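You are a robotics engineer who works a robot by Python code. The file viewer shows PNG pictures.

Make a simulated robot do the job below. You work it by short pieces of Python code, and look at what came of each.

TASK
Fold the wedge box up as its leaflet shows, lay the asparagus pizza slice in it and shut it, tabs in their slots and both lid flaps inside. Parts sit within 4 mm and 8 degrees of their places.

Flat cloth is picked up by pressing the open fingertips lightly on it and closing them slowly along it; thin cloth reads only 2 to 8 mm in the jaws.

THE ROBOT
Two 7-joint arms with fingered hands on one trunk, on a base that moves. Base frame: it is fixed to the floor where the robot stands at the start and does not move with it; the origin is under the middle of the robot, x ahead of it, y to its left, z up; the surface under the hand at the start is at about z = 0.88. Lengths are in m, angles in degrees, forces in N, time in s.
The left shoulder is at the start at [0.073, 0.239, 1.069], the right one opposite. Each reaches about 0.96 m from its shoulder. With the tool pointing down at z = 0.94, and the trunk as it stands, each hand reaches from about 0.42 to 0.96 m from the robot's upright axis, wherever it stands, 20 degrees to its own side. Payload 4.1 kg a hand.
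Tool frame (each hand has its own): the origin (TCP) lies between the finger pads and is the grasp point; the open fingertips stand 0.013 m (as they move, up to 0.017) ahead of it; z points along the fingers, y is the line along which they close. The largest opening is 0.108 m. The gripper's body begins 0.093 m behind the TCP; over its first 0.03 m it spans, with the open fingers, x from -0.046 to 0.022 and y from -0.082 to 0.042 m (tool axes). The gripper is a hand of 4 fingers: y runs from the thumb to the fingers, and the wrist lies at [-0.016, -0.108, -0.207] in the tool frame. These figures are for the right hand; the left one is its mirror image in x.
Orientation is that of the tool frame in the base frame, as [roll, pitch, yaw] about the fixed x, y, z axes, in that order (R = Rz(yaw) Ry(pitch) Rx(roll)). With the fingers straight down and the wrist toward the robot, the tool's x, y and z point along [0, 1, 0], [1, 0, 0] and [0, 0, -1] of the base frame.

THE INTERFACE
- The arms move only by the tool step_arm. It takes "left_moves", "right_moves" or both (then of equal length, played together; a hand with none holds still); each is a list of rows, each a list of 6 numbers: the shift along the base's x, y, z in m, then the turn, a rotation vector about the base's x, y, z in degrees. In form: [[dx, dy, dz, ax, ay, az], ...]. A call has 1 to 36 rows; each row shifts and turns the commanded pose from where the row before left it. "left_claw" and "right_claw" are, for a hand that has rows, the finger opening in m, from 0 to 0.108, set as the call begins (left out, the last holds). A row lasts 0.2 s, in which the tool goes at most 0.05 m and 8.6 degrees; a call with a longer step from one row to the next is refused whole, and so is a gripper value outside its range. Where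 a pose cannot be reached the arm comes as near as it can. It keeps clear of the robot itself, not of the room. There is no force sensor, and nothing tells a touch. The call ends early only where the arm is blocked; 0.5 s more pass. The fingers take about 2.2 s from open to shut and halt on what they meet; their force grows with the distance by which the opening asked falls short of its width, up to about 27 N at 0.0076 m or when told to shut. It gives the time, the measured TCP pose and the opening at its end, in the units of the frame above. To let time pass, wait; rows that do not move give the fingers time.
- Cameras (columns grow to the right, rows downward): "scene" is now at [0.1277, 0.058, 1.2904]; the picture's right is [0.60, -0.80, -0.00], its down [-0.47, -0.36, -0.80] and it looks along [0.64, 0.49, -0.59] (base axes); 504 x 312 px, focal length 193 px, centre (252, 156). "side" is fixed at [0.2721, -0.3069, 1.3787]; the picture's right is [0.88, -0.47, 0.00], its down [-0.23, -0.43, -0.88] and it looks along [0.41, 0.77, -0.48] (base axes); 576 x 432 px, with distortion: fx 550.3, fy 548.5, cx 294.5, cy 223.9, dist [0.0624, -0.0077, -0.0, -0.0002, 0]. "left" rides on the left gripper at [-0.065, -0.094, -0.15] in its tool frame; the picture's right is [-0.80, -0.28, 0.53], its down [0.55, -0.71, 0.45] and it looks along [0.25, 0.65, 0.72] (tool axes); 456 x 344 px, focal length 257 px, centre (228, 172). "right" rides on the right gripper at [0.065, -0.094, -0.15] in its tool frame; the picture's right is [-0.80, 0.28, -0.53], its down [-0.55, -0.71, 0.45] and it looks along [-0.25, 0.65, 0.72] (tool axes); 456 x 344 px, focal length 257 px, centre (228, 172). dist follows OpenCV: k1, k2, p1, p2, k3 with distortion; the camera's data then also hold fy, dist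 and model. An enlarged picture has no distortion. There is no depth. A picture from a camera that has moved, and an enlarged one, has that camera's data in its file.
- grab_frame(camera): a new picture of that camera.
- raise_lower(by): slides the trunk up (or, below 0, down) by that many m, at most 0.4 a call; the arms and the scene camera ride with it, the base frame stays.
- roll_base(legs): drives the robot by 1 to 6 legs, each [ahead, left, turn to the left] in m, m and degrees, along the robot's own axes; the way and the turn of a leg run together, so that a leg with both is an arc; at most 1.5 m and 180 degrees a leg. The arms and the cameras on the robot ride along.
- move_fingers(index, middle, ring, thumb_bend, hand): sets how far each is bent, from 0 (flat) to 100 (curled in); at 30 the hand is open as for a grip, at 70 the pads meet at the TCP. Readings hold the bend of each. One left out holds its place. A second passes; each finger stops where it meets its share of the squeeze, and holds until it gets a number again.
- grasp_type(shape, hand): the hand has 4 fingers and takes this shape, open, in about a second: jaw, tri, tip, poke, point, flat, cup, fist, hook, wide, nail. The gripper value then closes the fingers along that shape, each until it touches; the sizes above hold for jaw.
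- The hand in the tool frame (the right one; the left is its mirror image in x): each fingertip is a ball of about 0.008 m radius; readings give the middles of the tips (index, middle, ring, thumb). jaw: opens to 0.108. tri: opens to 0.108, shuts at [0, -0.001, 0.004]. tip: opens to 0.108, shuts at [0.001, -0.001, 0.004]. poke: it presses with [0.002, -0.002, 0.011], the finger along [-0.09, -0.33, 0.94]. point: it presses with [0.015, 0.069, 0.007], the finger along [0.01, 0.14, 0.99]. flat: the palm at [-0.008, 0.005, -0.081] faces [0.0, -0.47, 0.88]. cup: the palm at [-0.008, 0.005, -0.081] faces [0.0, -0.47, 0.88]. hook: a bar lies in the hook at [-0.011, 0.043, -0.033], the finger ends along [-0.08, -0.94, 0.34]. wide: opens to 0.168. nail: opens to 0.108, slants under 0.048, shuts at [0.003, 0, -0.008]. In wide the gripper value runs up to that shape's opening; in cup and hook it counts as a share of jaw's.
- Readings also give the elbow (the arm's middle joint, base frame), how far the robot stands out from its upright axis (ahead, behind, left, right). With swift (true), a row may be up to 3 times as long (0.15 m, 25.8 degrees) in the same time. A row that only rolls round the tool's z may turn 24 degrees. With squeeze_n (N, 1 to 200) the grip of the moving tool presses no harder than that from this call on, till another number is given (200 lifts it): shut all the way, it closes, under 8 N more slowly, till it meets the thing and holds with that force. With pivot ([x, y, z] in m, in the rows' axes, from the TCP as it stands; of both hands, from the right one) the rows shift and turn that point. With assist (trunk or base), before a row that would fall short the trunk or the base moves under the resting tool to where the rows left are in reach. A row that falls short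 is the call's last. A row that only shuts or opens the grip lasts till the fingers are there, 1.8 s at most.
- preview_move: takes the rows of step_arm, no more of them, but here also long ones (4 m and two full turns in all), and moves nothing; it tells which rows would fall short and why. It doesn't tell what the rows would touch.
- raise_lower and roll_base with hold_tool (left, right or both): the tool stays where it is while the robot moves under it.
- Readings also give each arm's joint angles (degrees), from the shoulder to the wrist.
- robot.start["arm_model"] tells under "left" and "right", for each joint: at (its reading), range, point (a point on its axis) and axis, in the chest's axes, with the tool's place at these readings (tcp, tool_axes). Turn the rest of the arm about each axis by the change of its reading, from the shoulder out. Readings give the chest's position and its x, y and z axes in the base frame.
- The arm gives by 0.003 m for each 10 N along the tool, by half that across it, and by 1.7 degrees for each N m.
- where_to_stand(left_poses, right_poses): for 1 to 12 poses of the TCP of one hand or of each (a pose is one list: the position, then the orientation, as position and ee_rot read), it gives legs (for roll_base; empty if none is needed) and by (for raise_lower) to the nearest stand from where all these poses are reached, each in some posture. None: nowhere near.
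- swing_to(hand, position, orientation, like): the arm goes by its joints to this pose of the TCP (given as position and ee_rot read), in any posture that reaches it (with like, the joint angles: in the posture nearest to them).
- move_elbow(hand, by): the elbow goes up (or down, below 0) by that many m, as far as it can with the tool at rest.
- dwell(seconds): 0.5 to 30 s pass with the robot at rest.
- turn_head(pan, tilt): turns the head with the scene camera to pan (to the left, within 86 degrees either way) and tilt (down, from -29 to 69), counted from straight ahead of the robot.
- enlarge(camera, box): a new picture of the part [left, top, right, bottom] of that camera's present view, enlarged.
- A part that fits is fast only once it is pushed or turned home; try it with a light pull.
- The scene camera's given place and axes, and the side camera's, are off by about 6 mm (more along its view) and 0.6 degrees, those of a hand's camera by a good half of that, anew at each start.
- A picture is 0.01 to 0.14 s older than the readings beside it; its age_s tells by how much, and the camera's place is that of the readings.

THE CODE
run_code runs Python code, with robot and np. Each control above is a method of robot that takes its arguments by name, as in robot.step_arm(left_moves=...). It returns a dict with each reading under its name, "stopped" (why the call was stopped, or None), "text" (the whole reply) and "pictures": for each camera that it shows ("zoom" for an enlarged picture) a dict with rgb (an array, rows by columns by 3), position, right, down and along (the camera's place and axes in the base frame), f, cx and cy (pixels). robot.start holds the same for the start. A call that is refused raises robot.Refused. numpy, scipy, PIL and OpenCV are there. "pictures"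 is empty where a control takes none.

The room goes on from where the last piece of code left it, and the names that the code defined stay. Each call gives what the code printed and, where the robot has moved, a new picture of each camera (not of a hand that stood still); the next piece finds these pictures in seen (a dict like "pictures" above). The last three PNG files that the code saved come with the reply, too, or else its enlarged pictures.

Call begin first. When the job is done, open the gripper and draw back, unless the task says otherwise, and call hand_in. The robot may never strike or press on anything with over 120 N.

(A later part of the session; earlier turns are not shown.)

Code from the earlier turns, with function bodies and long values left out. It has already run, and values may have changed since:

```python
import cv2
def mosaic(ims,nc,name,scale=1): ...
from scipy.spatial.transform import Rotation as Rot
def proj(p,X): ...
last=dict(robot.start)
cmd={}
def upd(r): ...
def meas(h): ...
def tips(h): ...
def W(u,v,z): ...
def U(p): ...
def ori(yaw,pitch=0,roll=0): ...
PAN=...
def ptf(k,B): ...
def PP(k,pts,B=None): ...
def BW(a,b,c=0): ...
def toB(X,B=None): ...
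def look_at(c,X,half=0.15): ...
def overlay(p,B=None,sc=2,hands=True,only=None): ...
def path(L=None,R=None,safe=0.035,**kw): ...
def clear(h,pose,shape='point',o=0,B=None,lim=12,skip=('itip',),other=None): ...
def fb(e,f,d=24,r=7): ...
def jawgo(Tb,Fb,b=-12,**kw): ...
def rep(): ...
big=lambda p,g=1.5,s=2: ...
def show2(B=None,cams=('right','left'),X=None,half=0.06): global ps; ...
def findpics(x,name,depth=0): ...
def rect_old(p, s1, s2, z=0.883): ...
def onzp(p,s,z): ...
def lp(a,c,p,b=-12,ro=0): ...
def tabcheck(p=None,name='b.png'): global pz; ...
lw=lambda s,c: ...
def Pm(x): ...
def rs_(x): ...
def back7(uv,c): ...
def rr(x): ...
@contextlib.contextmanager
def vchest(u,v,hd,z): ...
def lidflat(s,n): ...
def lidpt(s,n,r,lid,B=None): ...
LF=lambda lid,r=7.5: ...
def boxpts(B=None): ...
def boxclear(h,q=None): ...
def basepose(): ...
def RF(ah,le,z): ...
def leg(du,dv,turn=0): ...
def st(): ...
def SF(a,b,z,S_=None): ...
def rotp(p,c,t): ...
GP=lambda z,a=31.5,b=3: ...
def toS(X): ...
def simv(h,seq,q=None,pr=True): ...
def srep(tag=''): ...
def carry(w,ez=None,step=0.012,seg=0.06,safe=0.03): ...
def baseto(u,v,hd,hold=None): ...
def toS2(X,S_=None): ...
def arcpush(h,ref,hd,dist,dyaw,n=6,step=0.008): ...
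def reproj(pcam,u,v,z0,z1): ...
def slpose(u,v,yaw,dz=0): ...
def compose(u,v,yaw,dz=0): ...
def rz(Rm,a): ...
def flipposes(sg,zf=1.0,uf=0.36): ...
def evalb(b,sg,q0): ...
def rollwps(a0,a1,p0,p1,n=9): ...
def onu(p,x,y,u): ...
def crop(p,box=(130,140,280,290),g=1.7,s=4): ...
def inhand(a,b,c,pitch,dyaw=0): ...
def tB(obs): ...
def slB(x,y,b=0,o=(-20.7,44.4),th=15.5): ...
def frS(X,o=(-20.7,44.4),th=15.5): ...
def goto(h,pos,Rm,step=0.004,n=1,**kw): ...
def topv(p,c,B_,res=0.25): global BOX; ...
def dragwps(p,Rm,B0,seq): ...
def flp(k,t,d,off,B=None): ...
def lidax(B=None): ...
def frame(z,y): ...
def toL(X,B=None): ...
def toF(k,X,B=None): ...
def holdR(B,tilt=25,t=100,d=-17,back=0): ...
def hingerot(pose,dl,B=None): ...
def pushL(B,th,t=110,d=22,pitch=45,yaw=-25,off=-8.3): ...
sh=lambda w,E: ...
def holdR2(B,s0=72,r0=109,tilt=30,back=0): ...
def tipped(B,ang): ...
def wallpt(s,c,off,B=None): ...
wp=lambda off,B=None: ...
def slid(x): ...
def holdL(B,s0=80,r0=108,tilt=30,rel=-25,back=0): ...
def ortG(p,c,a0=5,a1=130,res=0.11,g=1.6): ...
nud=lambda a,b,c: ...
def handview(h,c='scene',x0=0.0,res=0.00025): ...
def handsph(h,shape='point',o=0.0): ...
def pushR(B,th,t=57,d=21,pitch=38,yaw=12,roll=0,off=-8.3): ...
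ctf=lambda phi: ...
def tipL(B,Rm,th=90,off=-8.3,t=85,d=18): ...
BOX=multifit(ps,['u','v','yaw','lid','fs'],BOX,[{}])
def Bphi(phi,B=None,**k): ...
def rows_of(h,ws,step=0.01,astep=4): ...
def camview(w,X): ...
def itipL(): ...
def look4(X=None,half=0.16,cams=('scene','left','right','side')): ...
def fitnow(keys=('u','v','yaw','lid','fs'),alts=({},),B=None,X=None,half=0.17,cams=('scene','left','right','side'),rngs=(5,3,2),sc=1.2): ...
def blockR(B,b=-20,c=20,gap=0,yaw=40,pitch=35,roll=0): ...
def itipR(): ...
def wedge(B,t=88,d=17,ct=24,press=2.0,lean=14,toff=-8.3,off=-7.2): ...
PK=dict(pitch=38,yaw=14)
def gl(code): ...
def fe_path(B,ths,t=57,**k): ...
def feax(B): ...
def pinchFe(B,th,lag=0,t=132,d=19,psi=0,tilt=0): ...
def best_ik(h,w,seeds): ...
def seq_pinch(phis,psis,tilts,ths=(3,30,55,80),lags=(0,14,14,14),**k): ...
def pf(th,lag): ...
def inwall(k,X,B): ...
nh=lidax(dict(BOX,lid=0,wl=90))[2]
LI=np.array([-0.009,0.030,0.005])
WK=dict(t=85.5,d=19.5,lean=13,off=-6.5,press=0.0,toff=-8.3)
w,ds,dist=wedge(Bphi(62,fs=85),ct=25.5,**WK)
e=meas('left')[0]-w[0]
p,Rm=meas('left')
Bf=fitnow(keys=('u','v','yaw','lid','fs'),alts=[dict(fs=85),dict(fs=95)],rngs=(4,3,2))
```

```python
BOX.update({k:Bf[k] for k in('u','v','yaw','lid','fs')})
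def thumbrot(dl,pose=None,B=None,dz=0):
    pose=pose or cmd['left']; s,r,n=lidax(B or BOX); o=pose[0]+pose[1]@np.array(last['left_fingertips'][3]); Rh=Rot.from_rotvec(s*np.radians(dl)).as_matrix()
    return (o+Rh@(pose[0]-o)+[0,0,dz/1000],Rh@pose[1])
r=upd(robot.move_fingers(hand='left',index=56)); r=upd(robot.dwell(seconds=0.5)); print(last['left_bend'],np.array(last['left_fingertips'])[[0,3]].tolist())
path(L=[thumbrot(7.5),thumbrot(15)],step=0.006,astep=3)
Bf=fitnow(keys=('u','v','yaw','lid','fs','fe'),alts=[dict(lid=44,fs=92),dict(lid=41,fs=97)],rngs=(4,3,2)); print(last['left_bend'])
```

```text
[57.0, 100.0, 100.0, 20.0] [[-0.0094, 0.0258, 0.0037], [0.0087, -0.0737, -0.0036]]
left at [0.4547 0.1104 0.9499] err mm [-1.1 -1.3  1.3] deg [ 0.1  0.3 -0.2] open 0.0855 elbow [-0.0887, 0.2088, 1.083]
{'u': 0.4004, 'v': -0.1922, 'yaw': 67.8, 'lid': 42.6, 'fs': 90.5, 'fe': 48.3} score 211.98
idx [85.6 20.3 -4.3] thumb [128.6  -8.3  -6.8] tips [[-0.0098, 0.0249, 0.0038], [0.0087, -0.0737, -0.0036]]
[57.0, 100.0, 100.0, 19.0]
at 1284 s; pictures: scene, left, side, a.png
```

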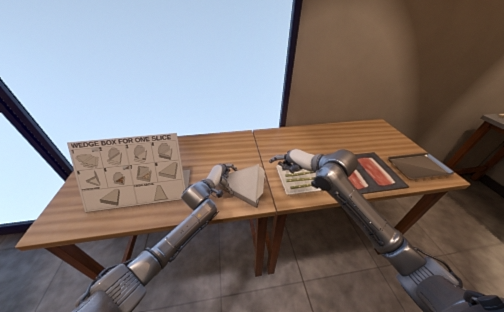

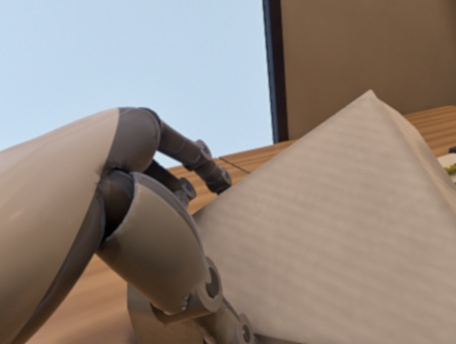

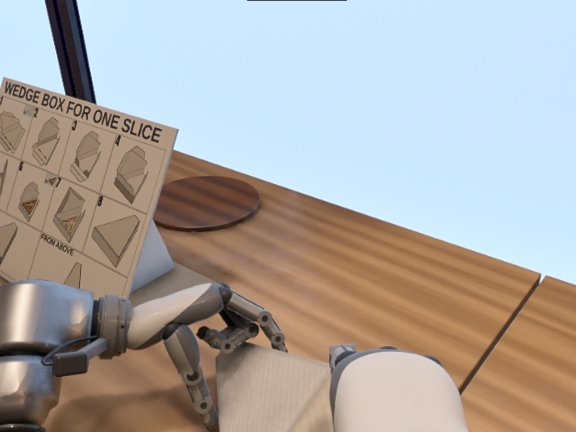

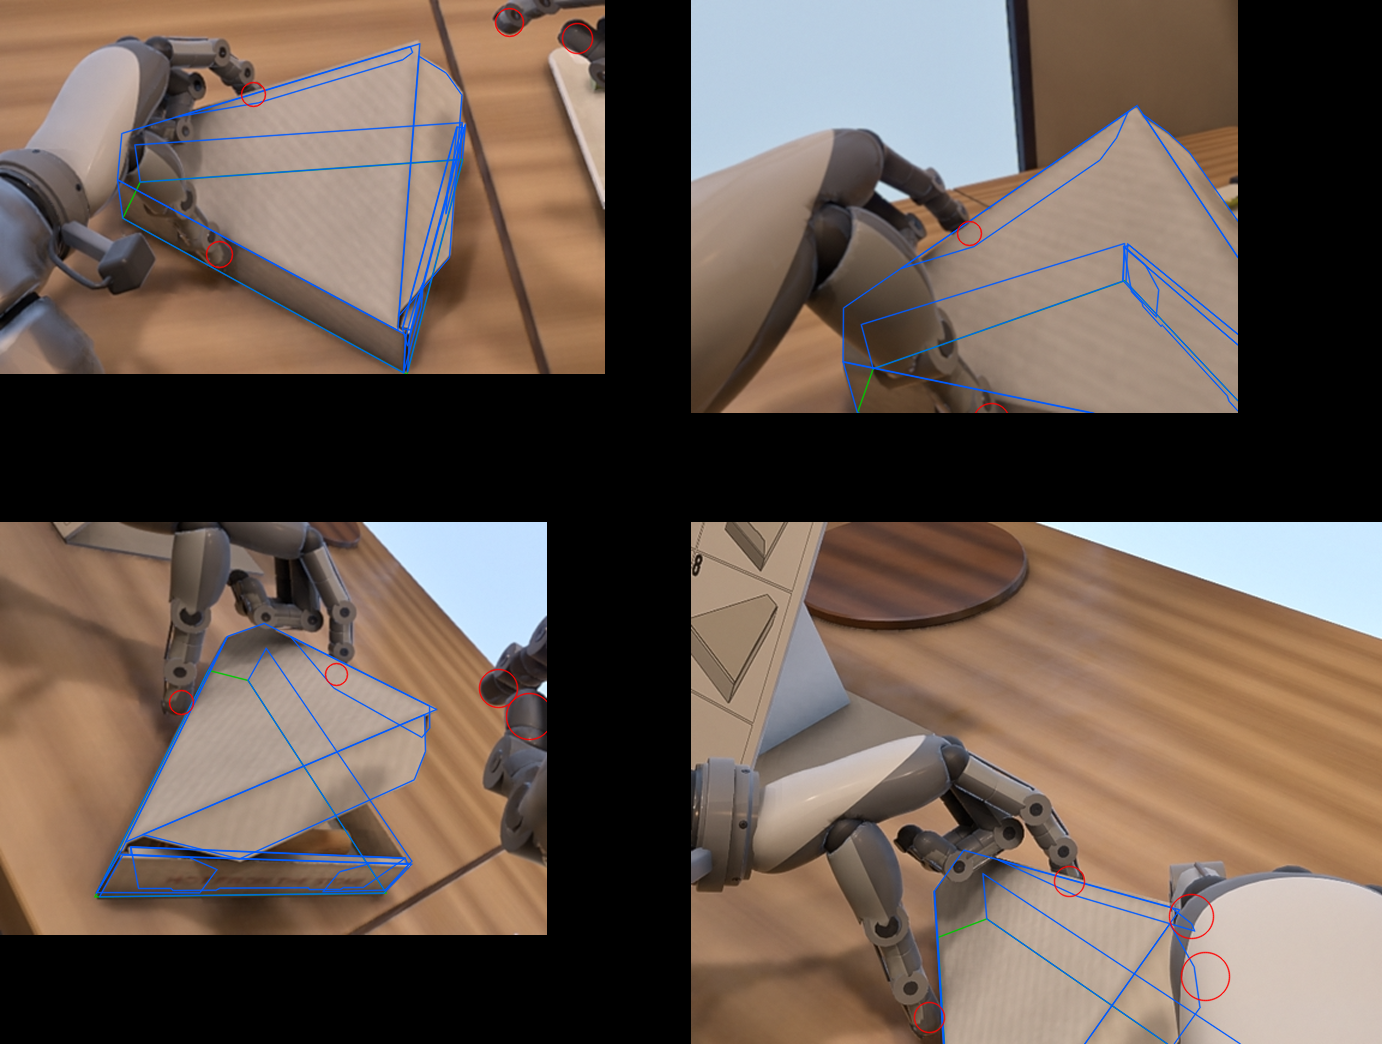

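```python
BOX.update({k:Bf[k] for k in('u','v','yaw','lid','fe')}); BOX['fs']=94
ROFF=np.array(last['right_fingertips'][0]); print(ROFF)
LPOSE=('left',cmd['left'],'wj',0)
def fe_path(B,ths,t=60,off=-7.0,**k): return [pushR(B,th,t=t,d=np.interp(th,[45,100],[24,17.5]),off=off,**dict(PK,**k)) for th in ths]
for yaw,pitch in((22,38),(35,35),(45,35),(45,45),(55,40)):
    PK=dict(pitch=pitch,yaw=yaw); print(yaw,pitch)
    for phi,th in((47,48),(47,100),(30,100)):
        w=fe_path(Bphi(phi),[th])[0]; lp=('left',thumbrot(47-phi),'wj',0)
        print('  ',phi,th,clear('right',w,'point',0,Bphi(phi,fe=th),lim=12,skip=('itip',),other=lp),camview(w,flp('fe',42,31.5,0,Bphi(phi,fe=th))))
    simv('right',[(None,w,None)])
```

```text
[ 0.0148  0.0672 -0.0001]
22 38
   47 48 {} [221. 169. 221.]
   47 100 {'lid': ('index', 8), 'fe': ('index', 7)} [214. 167. 228.]
   30 100 {'lid': ('index', 6), 'fe': ('index', 6)} [210. 162. 224.]
[-0.3  -0.05  3.1   1.38] [ 0.34 -0.21  0.89] [ -2.  11. -14.  99.  21. -20. -11.] err 0.0 leaf 0.381 box 0.087 elb [-0.19 -0.35  1.  ] 
35 35
   47 48 {} [219. 168. 222.]
   47 100 {'lid': ('index', 9), 'fe': ('index', 8)} [214. 167. 230.]
   30 100 {'lid': ('index', 7), 'fe': ('index', 7)} [210. 161. 227.]
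[-0.3  -0.05  3.1   1.38] [ 0.34 -0.23  0.89] [  4.  27. -21.  99.  47. -22. -21.] err 0.0 leaf 0.391 box 0.092 elb [-0.15 -0.44  1.04] 
45 35
   47 48 {} [218. 167. 222.]
   47 100 {'lid': ('index', 10), 'fe': ('index', 9)} [214. 166. 231.]
   30 100 {'lid': ('index', 8), 'fe': ('index', 8)} [210. 160. 229.]
[-0.3  -0.05  3.1   1.38] [ 0.35 -0.23  0.89] [  9.  33. -20.  95.  78. -28. -46.] err 0.0 leaf 0.397 box 0.092 elb [-0.11 -0.47  1.06] 
45 45
   47 48 {} [219. 167. 219.]
   47 100 {'fe': ('index', 11)} [215. 168. 228.]
   30 100 {'lid': ('index', 10), 'fe': ('index', 10)} [210. 162. 226.]
[-0.3  -0.05  3.1   1.38] [ 0.36 -0.23  0.88] [  8.  24.  -7.  87.  98. -36. -75.] err 0.0 leaf 0.401 box 0.091 elb [-0.12 -0.43  1.03] 
55 40
   47 48 {} [218. 166. 221.]
   47 100 {'lid': ('index', 12), 'fe': ('index', 11)} [215. 167. 230.]
   30 100 {'lid': ('index', 10), 'fe': ('index', 9)} [210. 161. 230.]
[-0.3  -0.05  3.1   1.38] [ 0.36 -0.23  0.89] [ 14.  27.  -7.  82.  98. -47. -74.] err 0.0 leaf 0.403 box 0.09 elb [-0.08 -0.44  1.05]
at 1284 s; pictures: none, as the robot has not moved
```

```python
PK=dict(pitch=35,yaw=35)
w1=fe_path(BOX,[48],off=-55)[0]; w2=fe_path(BOX,[48],off=-13)[0]
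print(clear('right',w1,'point',0,BOX,lim=25,skip=(),other=LPOSE))
path(R=[w1],step=0.02,astep=6); path(R=[w2],step=0.008)
print(toF('fe',itipR()).round(1),((meas('right')[0]-cmd['right'][0])*1000).round(1))
path(R=fe_path(BOX,[48,58,69,80]),step=0.005)
Bf=fitnow(keys=('u','v','yaw','lid','fe'),alts=[dict(fe=78),dict(fe=66)],rngs=(4,3,2),X=BW(50,20,50),half=0.15)
print('R on fe',toF('fe',itipR(),Bf).round(1),last['left_bend'],last['right_fingertips'][0])
```

```text
{}
right at [ 0.3678 -0.1135  0.9494] err mm [0.1 1.2 1.7] deg [ 0.1  0.1 -0.1] open 0.1036 elbow [-0.0017, -0.5068, 1.0417]
right at [ 0.3877 -0.0916  0.9224] err mm [-1.9 -0.6  1.6] deg [ 0.1 -0.2  0.1] open 0.1036 elbow [0.017, -0.4871, 1.0383]
[ 59.5  22.5 -15.7] [-1.9 -0.6  1.6]
right at [ 0.3973 -0.0808  0.9132] err mm [-0.2 -2.2  2.5] deg [ 0.5 -0.3 -0.2] open 0.1036 elbow [0.0262, -0.4739, 1.0351]
{'u': 0.4027, 'v': -0.1911, 'yaw': 67.9, 'lid': 44.0, 'fe': 64.8} score 220.17
idx [ 86.   20.4 -10.1] thumb [127. -10.  -6.] tips [[-0.0081, 0.0305, 0.0036], [0.0087, -0.0737, -0.0036]]
R on fe [60.5 20.7 -8. ] [53.0, 100.0, 100.0, 20.0] [0.0142, 0.0667, 0.0002]
at 1289 s; pictures: scene, right, left, side, a.png
```

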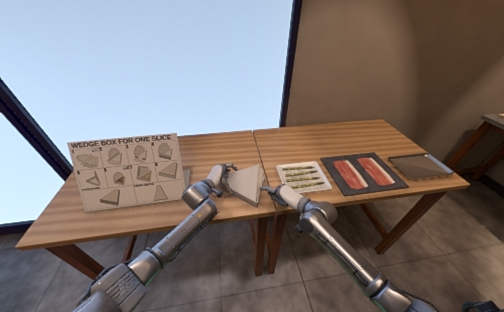

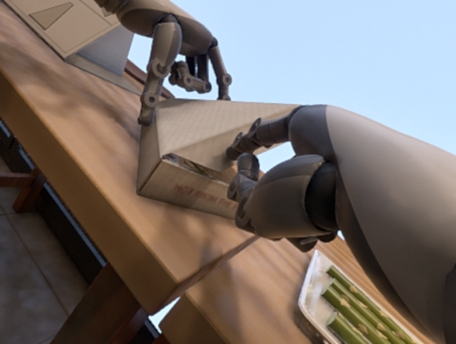

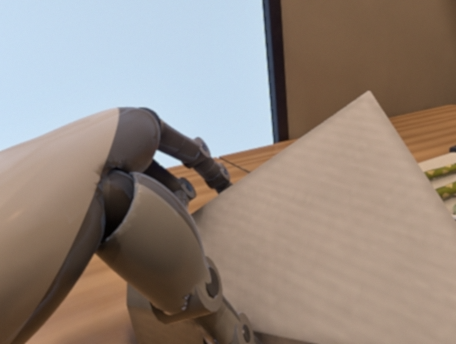

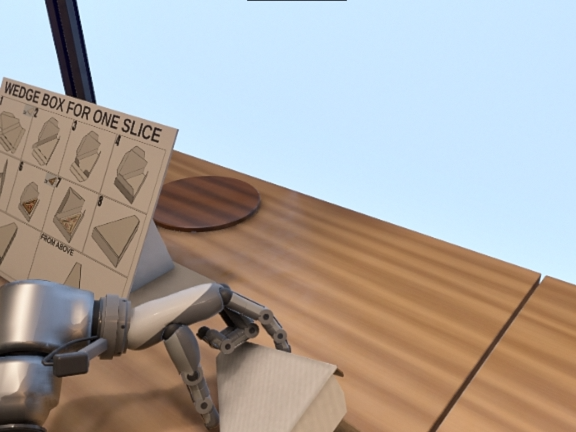

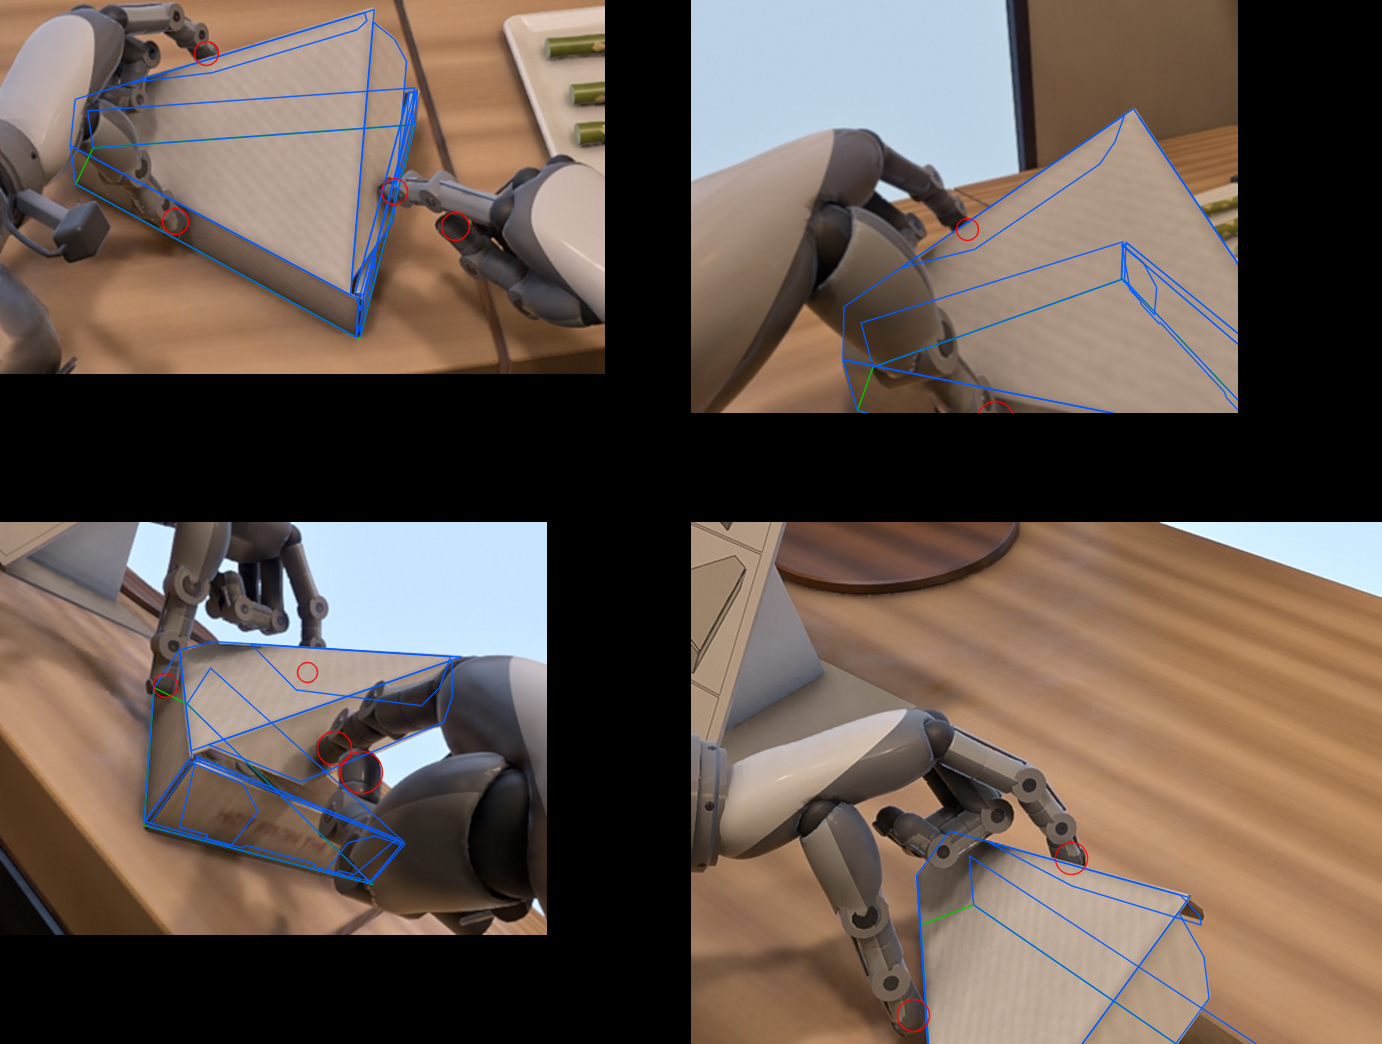

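```python
BOX.update({k:Bf[k] for k in('u','v','yaw','lid','fe')})
r=upd(robot.step_arm(left_moves=[[0,0,0,0,0,0]],squeeze_n=200)); print(last['time_s'],last['left_shape'],last['left_bend'],np.array(last['left_fingertips'])[[0,3]].tolist())
for i in range(2): r=upd(robot.dwell(seconds=0.7)); print(last['time_s'],last['left_bend'],np.array(last['left_fingertips'])[[0,3]].tolist())
print(((meas('right')[0]-cmd['right'][0])*1000).round(1),((meas('left')[0]-cmd['left'][0])*1000).round(1))
```

```text
1289.6 fingers [58.0, 100.0, 100.0, 19.0] [[-0.0078, 0.0237, 0.0041], [0.0087, -0.0737, -0.0036]]
1290.3 [60.0, 100.0, 100.0, 19.0] [[-0.0092, 0.0221, 0.0042], [0.0087, -0.0737, -0.0036]]
1291.0 [60.0, 100.0, 100.0, 18.0] [[-0.0092, 0.0221, 0.0042], [0.0087, -0.0737, -0.0036]]
[-0.1 -2.   2.6] [ 0.4 -1.4  0.1]
at 1291 s; pictures: scene, left, side
```

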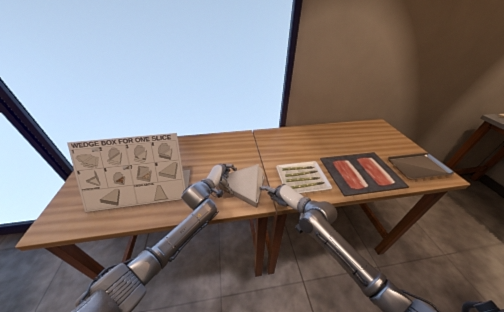

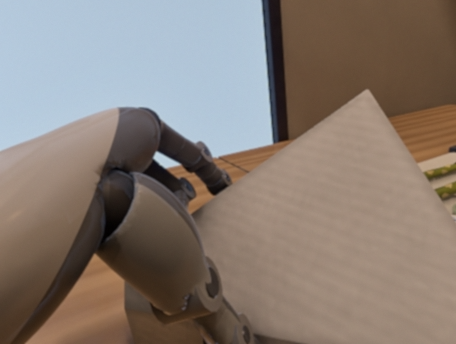

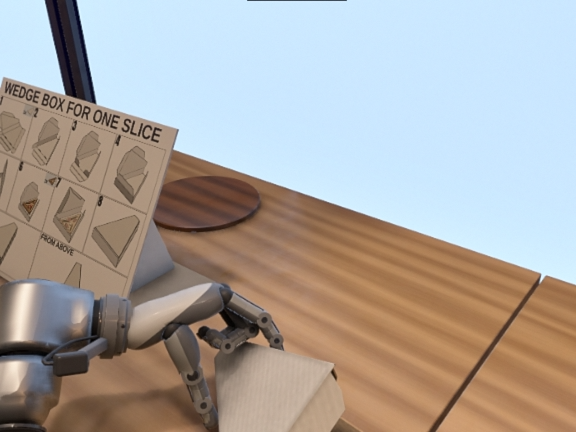

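```python
def measfs(B,cams=('side',)):
    """scan the side flap angle on close-ups of its rear end"""
    zs=[look_at(c,flp('fs',192,15,0,B),0.045) for c in cams]; mosaic([overlay(p,B,sc=1.0,hands=False) for p in zs],len(zs),'b.png'); return zs
Bf=fitnow(keys=('u','v','yaw','lid','fe'),B=dict(BOX,fs=103),rngs=(3,2),X=BW(50,20,50),half=0.15)
print('R on fe',toF('fe',itipR(),Bf).round(1))
zs=measfs(Bf)
for f in range(92,112,4):
    B=dict(Bf,fs=f); P=proj(zs[0],flp('fs',201,0,0,B)); print(f,(proj(zs[0],flp('fs',184,31.5,0,B))-P).round(0),(proj(zs[0],flp('fs',195.6,19,0,B))-P).round(0),toF('fs',itipL(),B).round(1))
```

```text
{'u': 0.4029, 'v': -0.1906, 'yaw': 68.3, 'lid': 42.8, 'fe': 64.7} score 223.86
idx [86.8 21.6 -5.4] thumb [127.   -9.6  -5.1] tips [[-0.0092, 0.0221, 0.0042], [0.0087, -0.0737, -0.0036]]
R on fe [60.8 20.1 -7.1]
92 [67. 73.] [60. 51.] [86.8 22.2 -1.1]
96 [61. 86.] [57. 58.] [86.8 22.1 -2.7]
100 [54. 98.] [52. 65.] [86.8 21.9 -4.2]
104 [ 47. 109.] [48. 72.] [86.8 21.5 -5.7]
108 [ 39. 120.] [43. 79.] [86.8 21.1 -7.2]
at 1291 s; pictures: a.png, b.png
```

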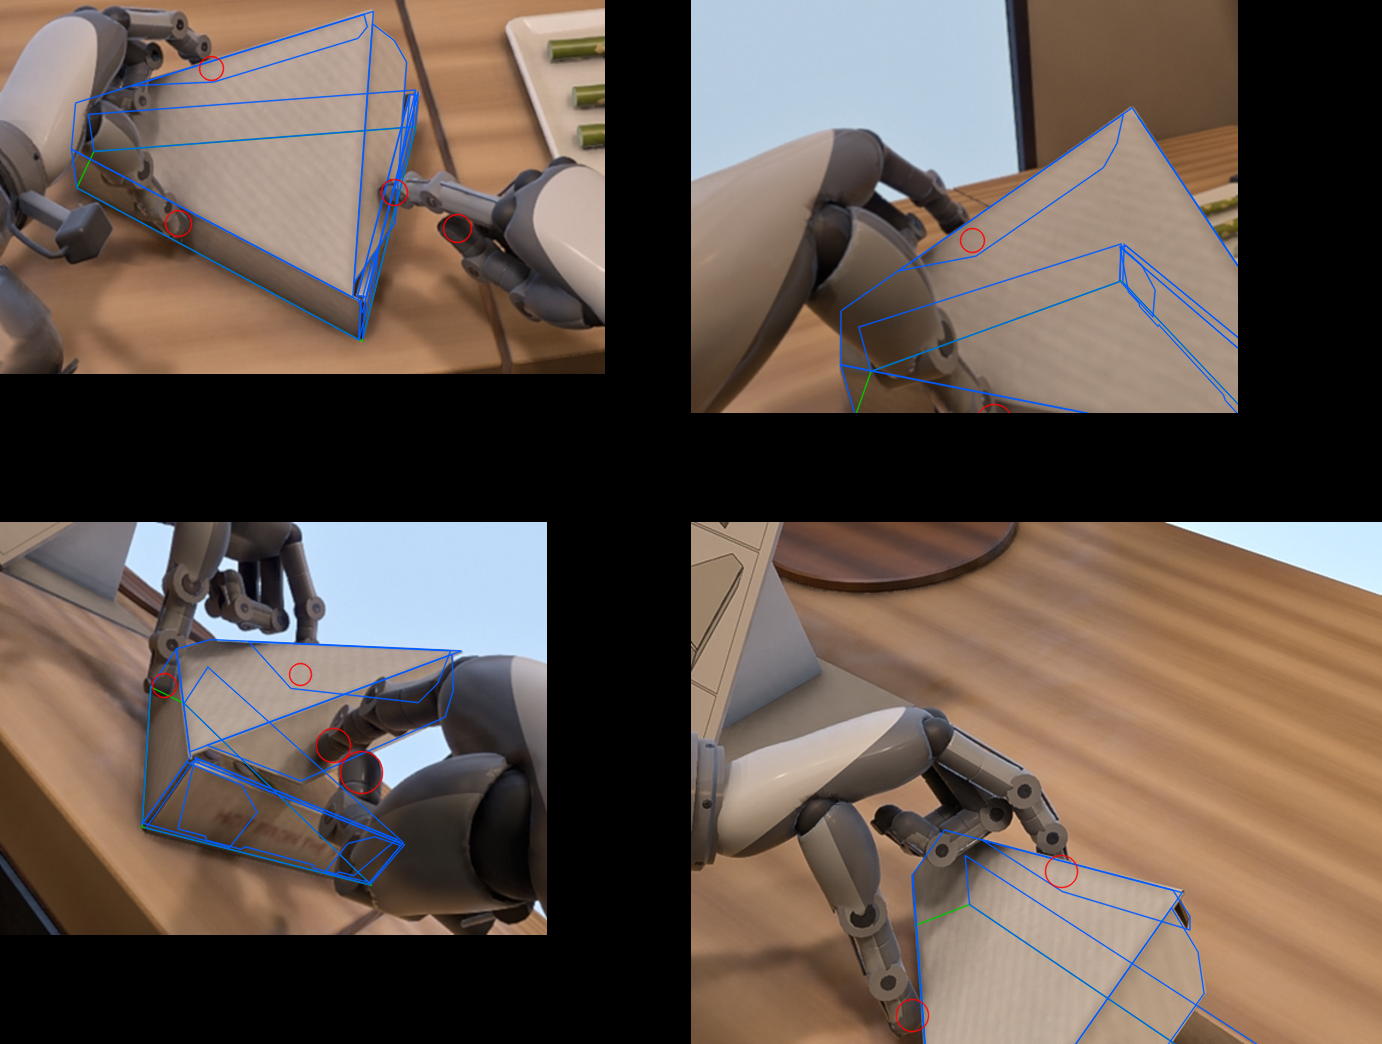

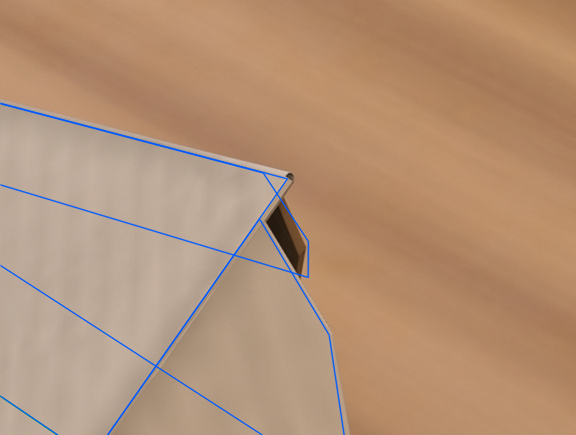

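```python
BOX.update({k:Bf[k] for k in('u','v','yaw','lid','fe')}); BOX['fs']=106
def ballto(X): return (cmd['right'][0]+X-itipR(),cmd['right'][1])
path(R=[ballto(flp('fe',60,19.3,-7.1,dict(BOX,fe=78))),ballto(flp('fe',60,18.3,-7.1,dict(BOX,fe=91)))],step=0.004)
Bf=fitnow(keys=('u','v','yaw','lid','fe'),alts=[dict(fe=88),dict(fe=78)],rngs=(4,3,2),X=BW(50,20,50),half=0.15)
print('R on fe',toF('fe',itipR(),Bf).round(1),last['left_bend'],last['right_fingertips'][0])
```

```text
right at [ 0.3994 -0.0737  0.9087] err mm [-0.4 -2.3  2.7] deg [ 0.8 -0.5  0. ] open 0.0 elbow [0.0265, -0.4711, 1.0322]
{'u': 0.4042, 'v': -0.1897, 'yaw': 69.0, 'lid': 43.8, 'fe': 92.2} score 239.08
idx [85.7 19.2 -5.3] thumb [128.2  -9.1  -6.7] tips [[-0.0085, 0.0214, 0.0042], [0.0087, -0.0737, -0.0036]]
R on fe [60.7 18.1 -9.5] [60.0, 100.0, 100.0, 18.0] [0.0131, 0.0683, 0.0007]
at 1292 s; pictures: scene, right, side, a.png
```

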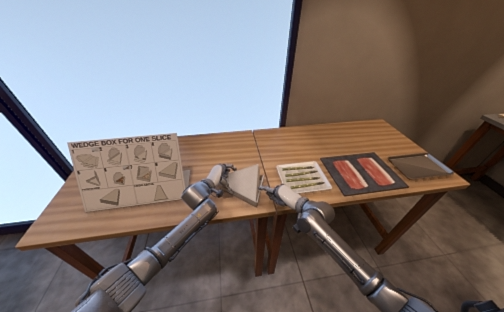

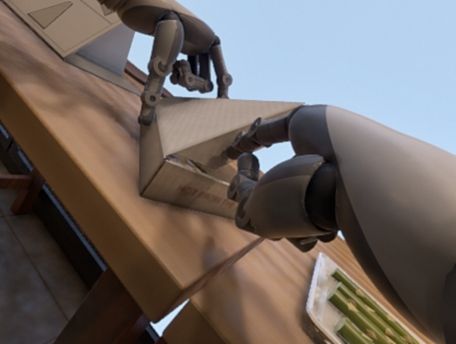

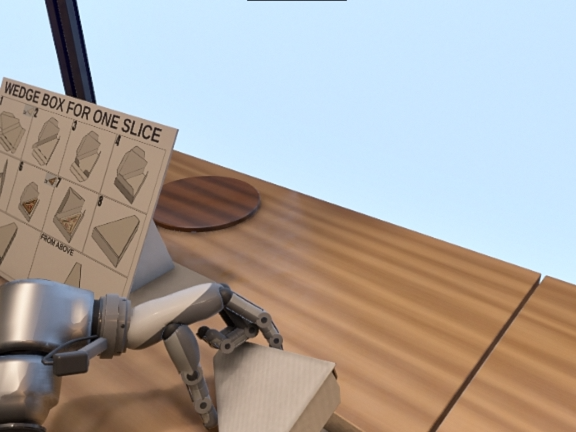

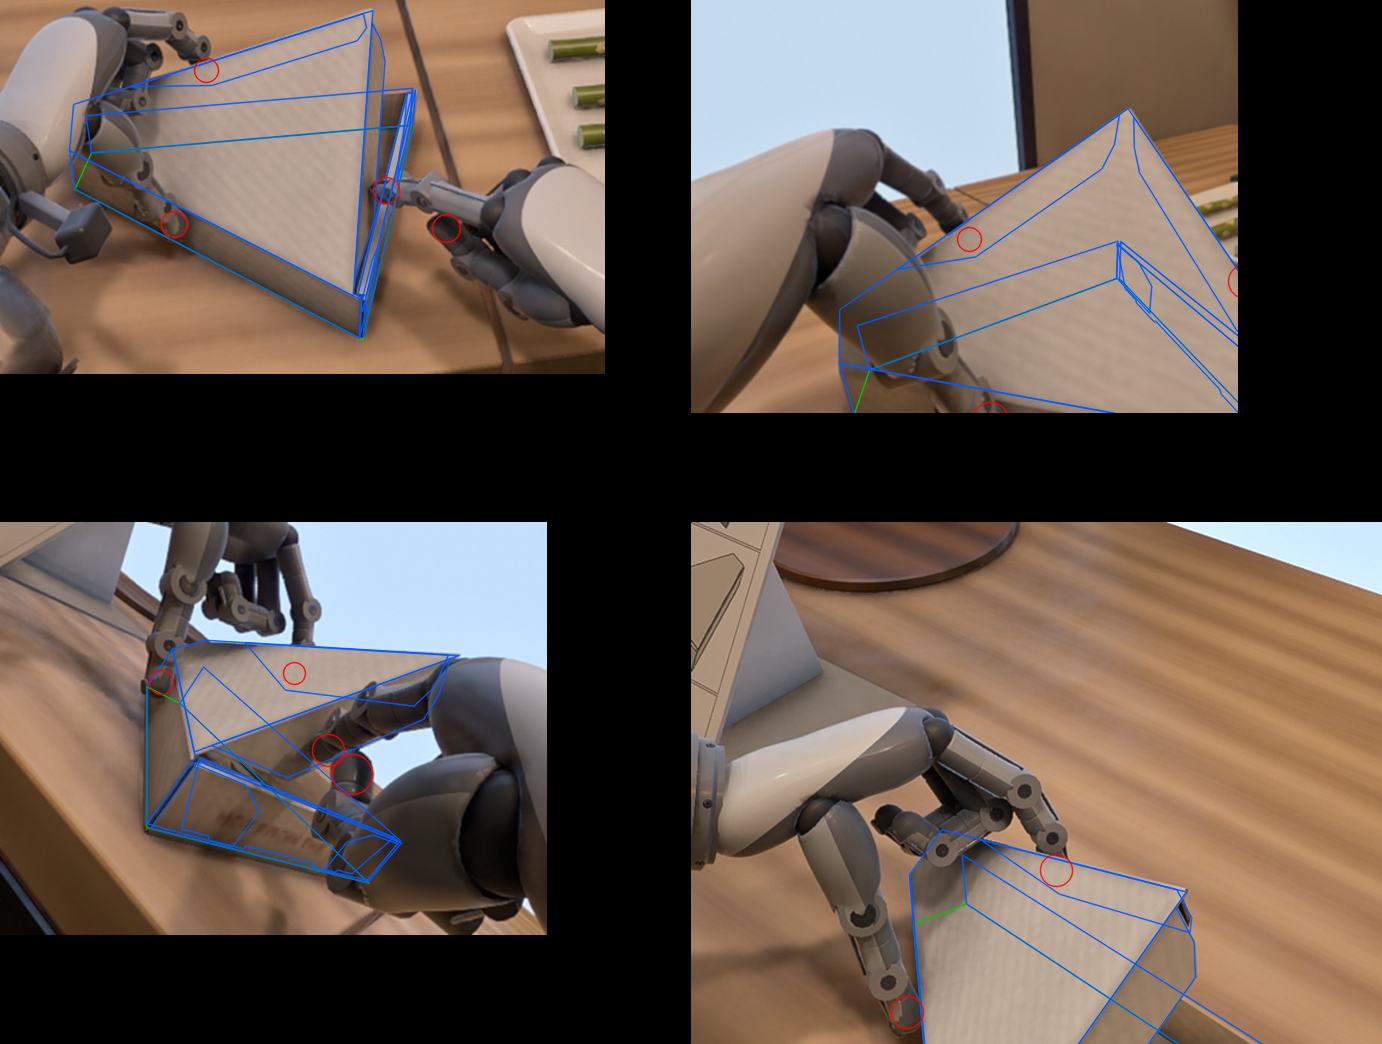

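```python
BOX.update({k:Bf[k] for k in('u','v','yaw','lid','fe')})
def lower(dphi,fe,n=2,kL=0.92,extra=0):
    t,d,off=toF('fe',itipR()); L=[];R=[]
    for f in np.arange(1,n+1)/n:
        B=dict(BOX,lid=BOX['lid']+dphi*f,fe=BOX['fe']+(fe-BOX['fe'])*min(1,f*2)); L.append(thumbrot(dphi*f*kL)); R.append(ballto(flp('fe',t,d,off+extra,B)))
    path(L=L,R=R,step=0.004,astep=2.5)
def cornerlook(B):
    z1=look_at('right',flp('fe',38,26,0,B),0.035); z2=look_at('scene',flp('fe',45,26,0,B),0.06)
    mosaic([overlay(z1,B,sc=1.3,hands=False),cv2.resize(z1['rgb'],None,fx=1.3,fy=1.3),cv2.resize(z2['rgb'],None,fx=1.3,fy=1.3)],3,'b.png')
lower(6,96.5)
Bf=fitnow(keys=('u','v','yaw','lid','fe'),alts=[dict(fe=96,lid=50),dict(fe=91,lid=49)],rngs=(3,2),X=BW(50,20,50),half=0.15)
print('R on fe',toF('fe',itipR(),Bf).round(1),last['left_bend'],'corner',toB(flp('fe',42,31.5,-1,Bf)).round(1)); cornerlook(Bf)
```

```text
left at [0.4583 0.1109 0.9433] err mm [-0.9  0.2  0.3] deg [ 0.1 -0.2 -0.1] open 0.0824 elbow [-0.0729, 0.2215, 1.0931]
right at [ 0.4018 -0.0715  0.9006] err mm [-1.1 -0.5  1.4] deg [ 0.5 -0.3 -0.2] open 0.1037 elbow [0.0293, -0.4629, 1.0328]
{'u': 0.4041, 'v': -0.1897, 'yaw': 69.0, 'lid': 48.3, 'fe': 98.6} score 235.4
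idx [85.2 20.6 -5.8] thumb [127.6 -10.7  -6.4] tips [[-0.0078, 0.0212, 0.0027], [0.0092, -0.0747, -0.0032]]
R on fe [57.  18.9 -8.6] [61.0, 100.0, 100.0, 18.0] corner [ 6.8 32.  37.7]
at 1293 s; pictures: scene, right, left, side, a.png, b.png
```

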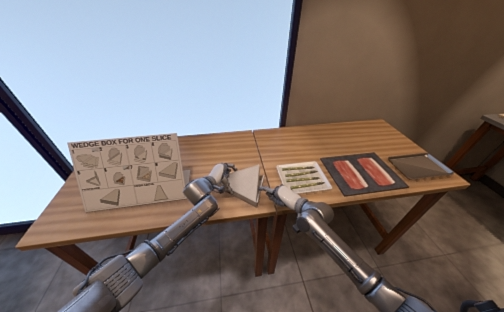

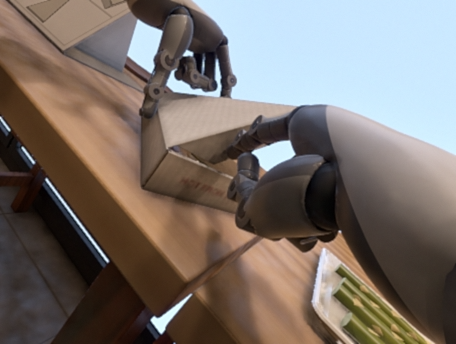

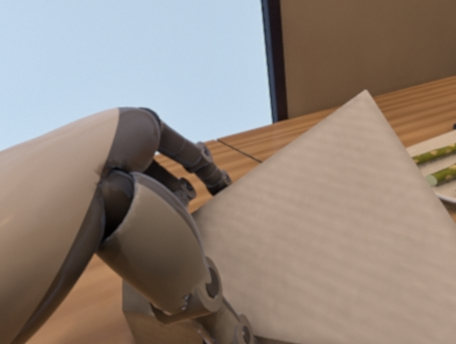

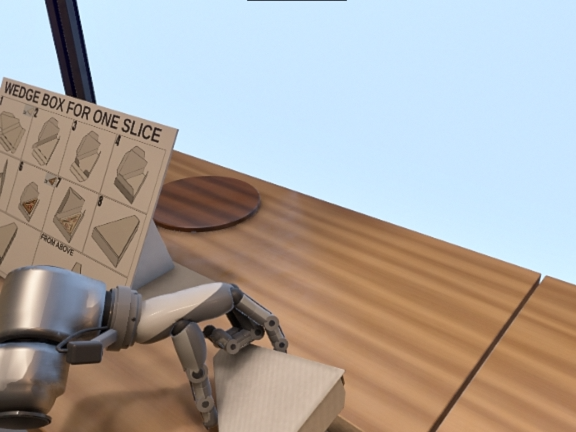

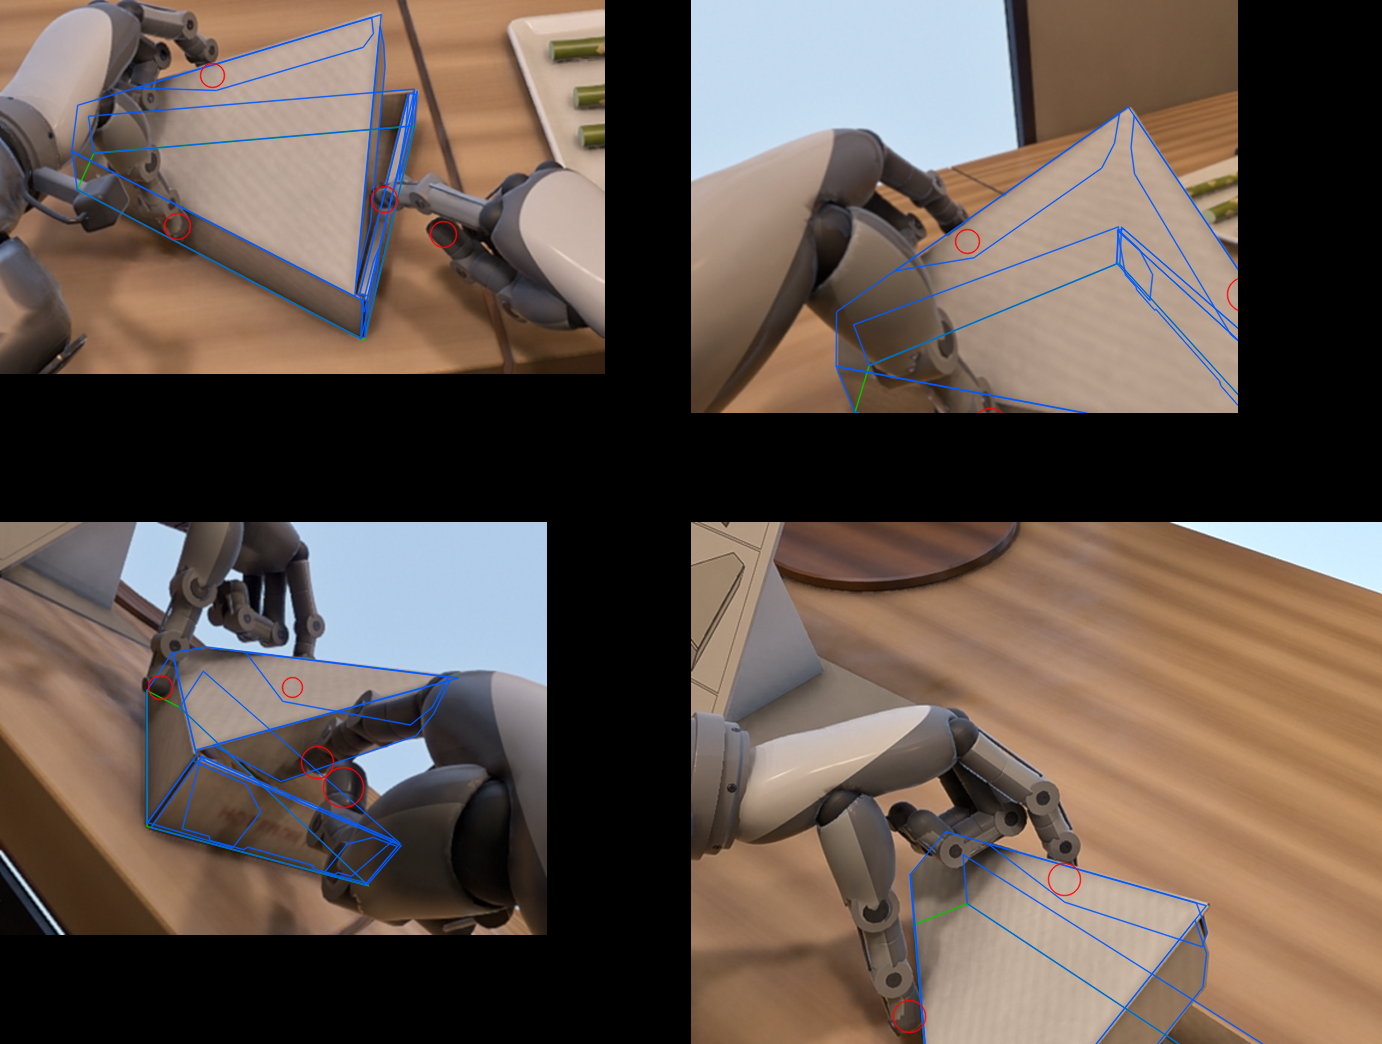

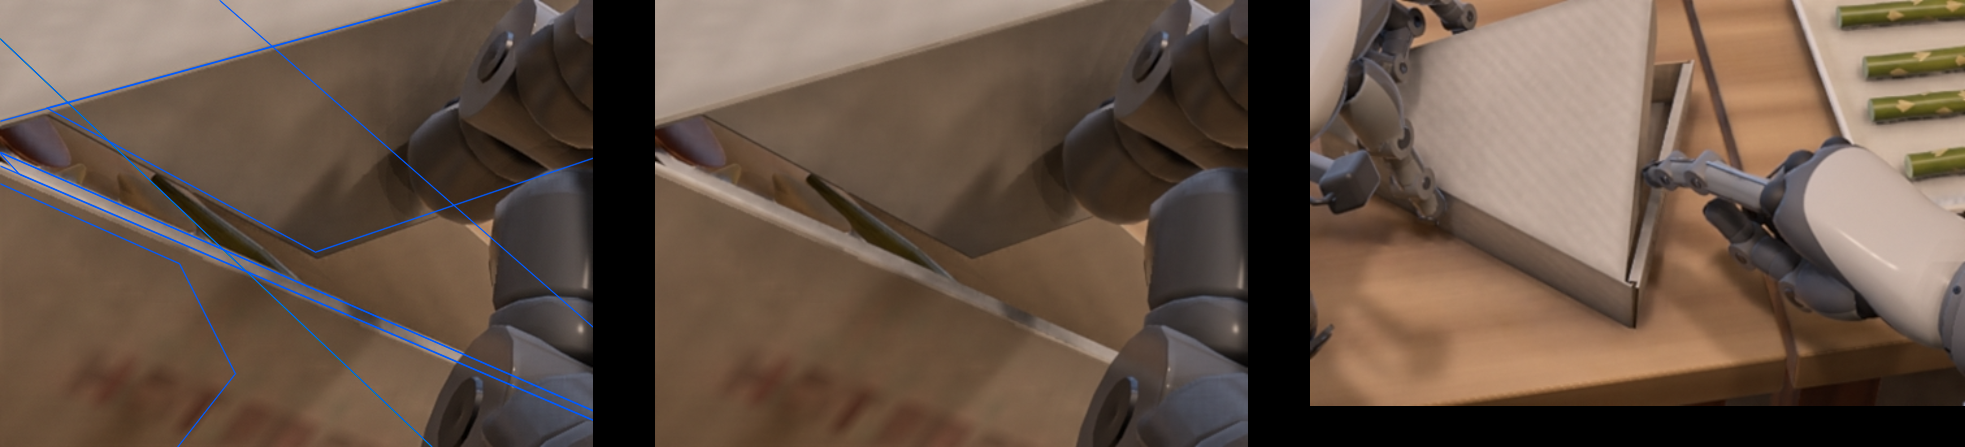

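```python
BOX.update({k:Bf[k] for k in('u','v','yaw','lid','fe')})
lower(10,98.0,n=3)
Bf=fitnow(keys=('u','v','yaw','lid','fe'),alts=[dict(fe=97,lid=58),dict(fe=93,lid=54)],rngs=(3,2),X=BW(50,20,50),half=0.15)
print('R on fe',toF('fe',itipR(),Bf).round(1),toB(itipR()).round(1),last['left_bend'],'corner',toB(flp('fe',42,31.5,-1,Bf)).round(1))
def cornerlook(B):
    z1=look_at('right',flp('fe',38,20,0,B),0.035); z2=look_at('scene',flp('fe',70,20,0,B),0.06)
    mosaic([cv2.resize(z1['rgb'],None,fx=1.5,fy=1.5),cv2.resize(z2['rgb'],None,fx=1.5,fy=1.5)],2,'b.png')
cornerlook(Bf)
```

```text
left at [0.4636 0.1088 0.9332] err mm [-0.2 -0.4  0.5] deg [ 0.1  0.1 -0.1] open 0.082 elbow [-0.047, 0.2432, 1.1273]
right at [ 0.4045 -0.073   0.8919] err mm [-1.  -1.   2.5] deg [ 0.4 -0.4 -0.2] open 0.1037 elbow [0.0311, -0.4648, 1.0353]
{'u': 0.4032, 'v': -0.1895, 'yaw': 68.7, 'lid': 57.4, 'fe': 100.5} score 240.03
idx [86.6 23.1 -6.5] thumb [127.1  -9.7  -6. ] tips [[-0.0083, 0.02, 0.0032], [0.0092, -0.075, -0.004]]
R on fe [58.4 19.7 -9.3] [ 0.5 24.5 48.2] [61.0, 100.0, 100.0, 17.0] corner [ 8.2 33.2 29.7]
at 1295 s; pictures: scene, right, left, side, a.png, b.png
```

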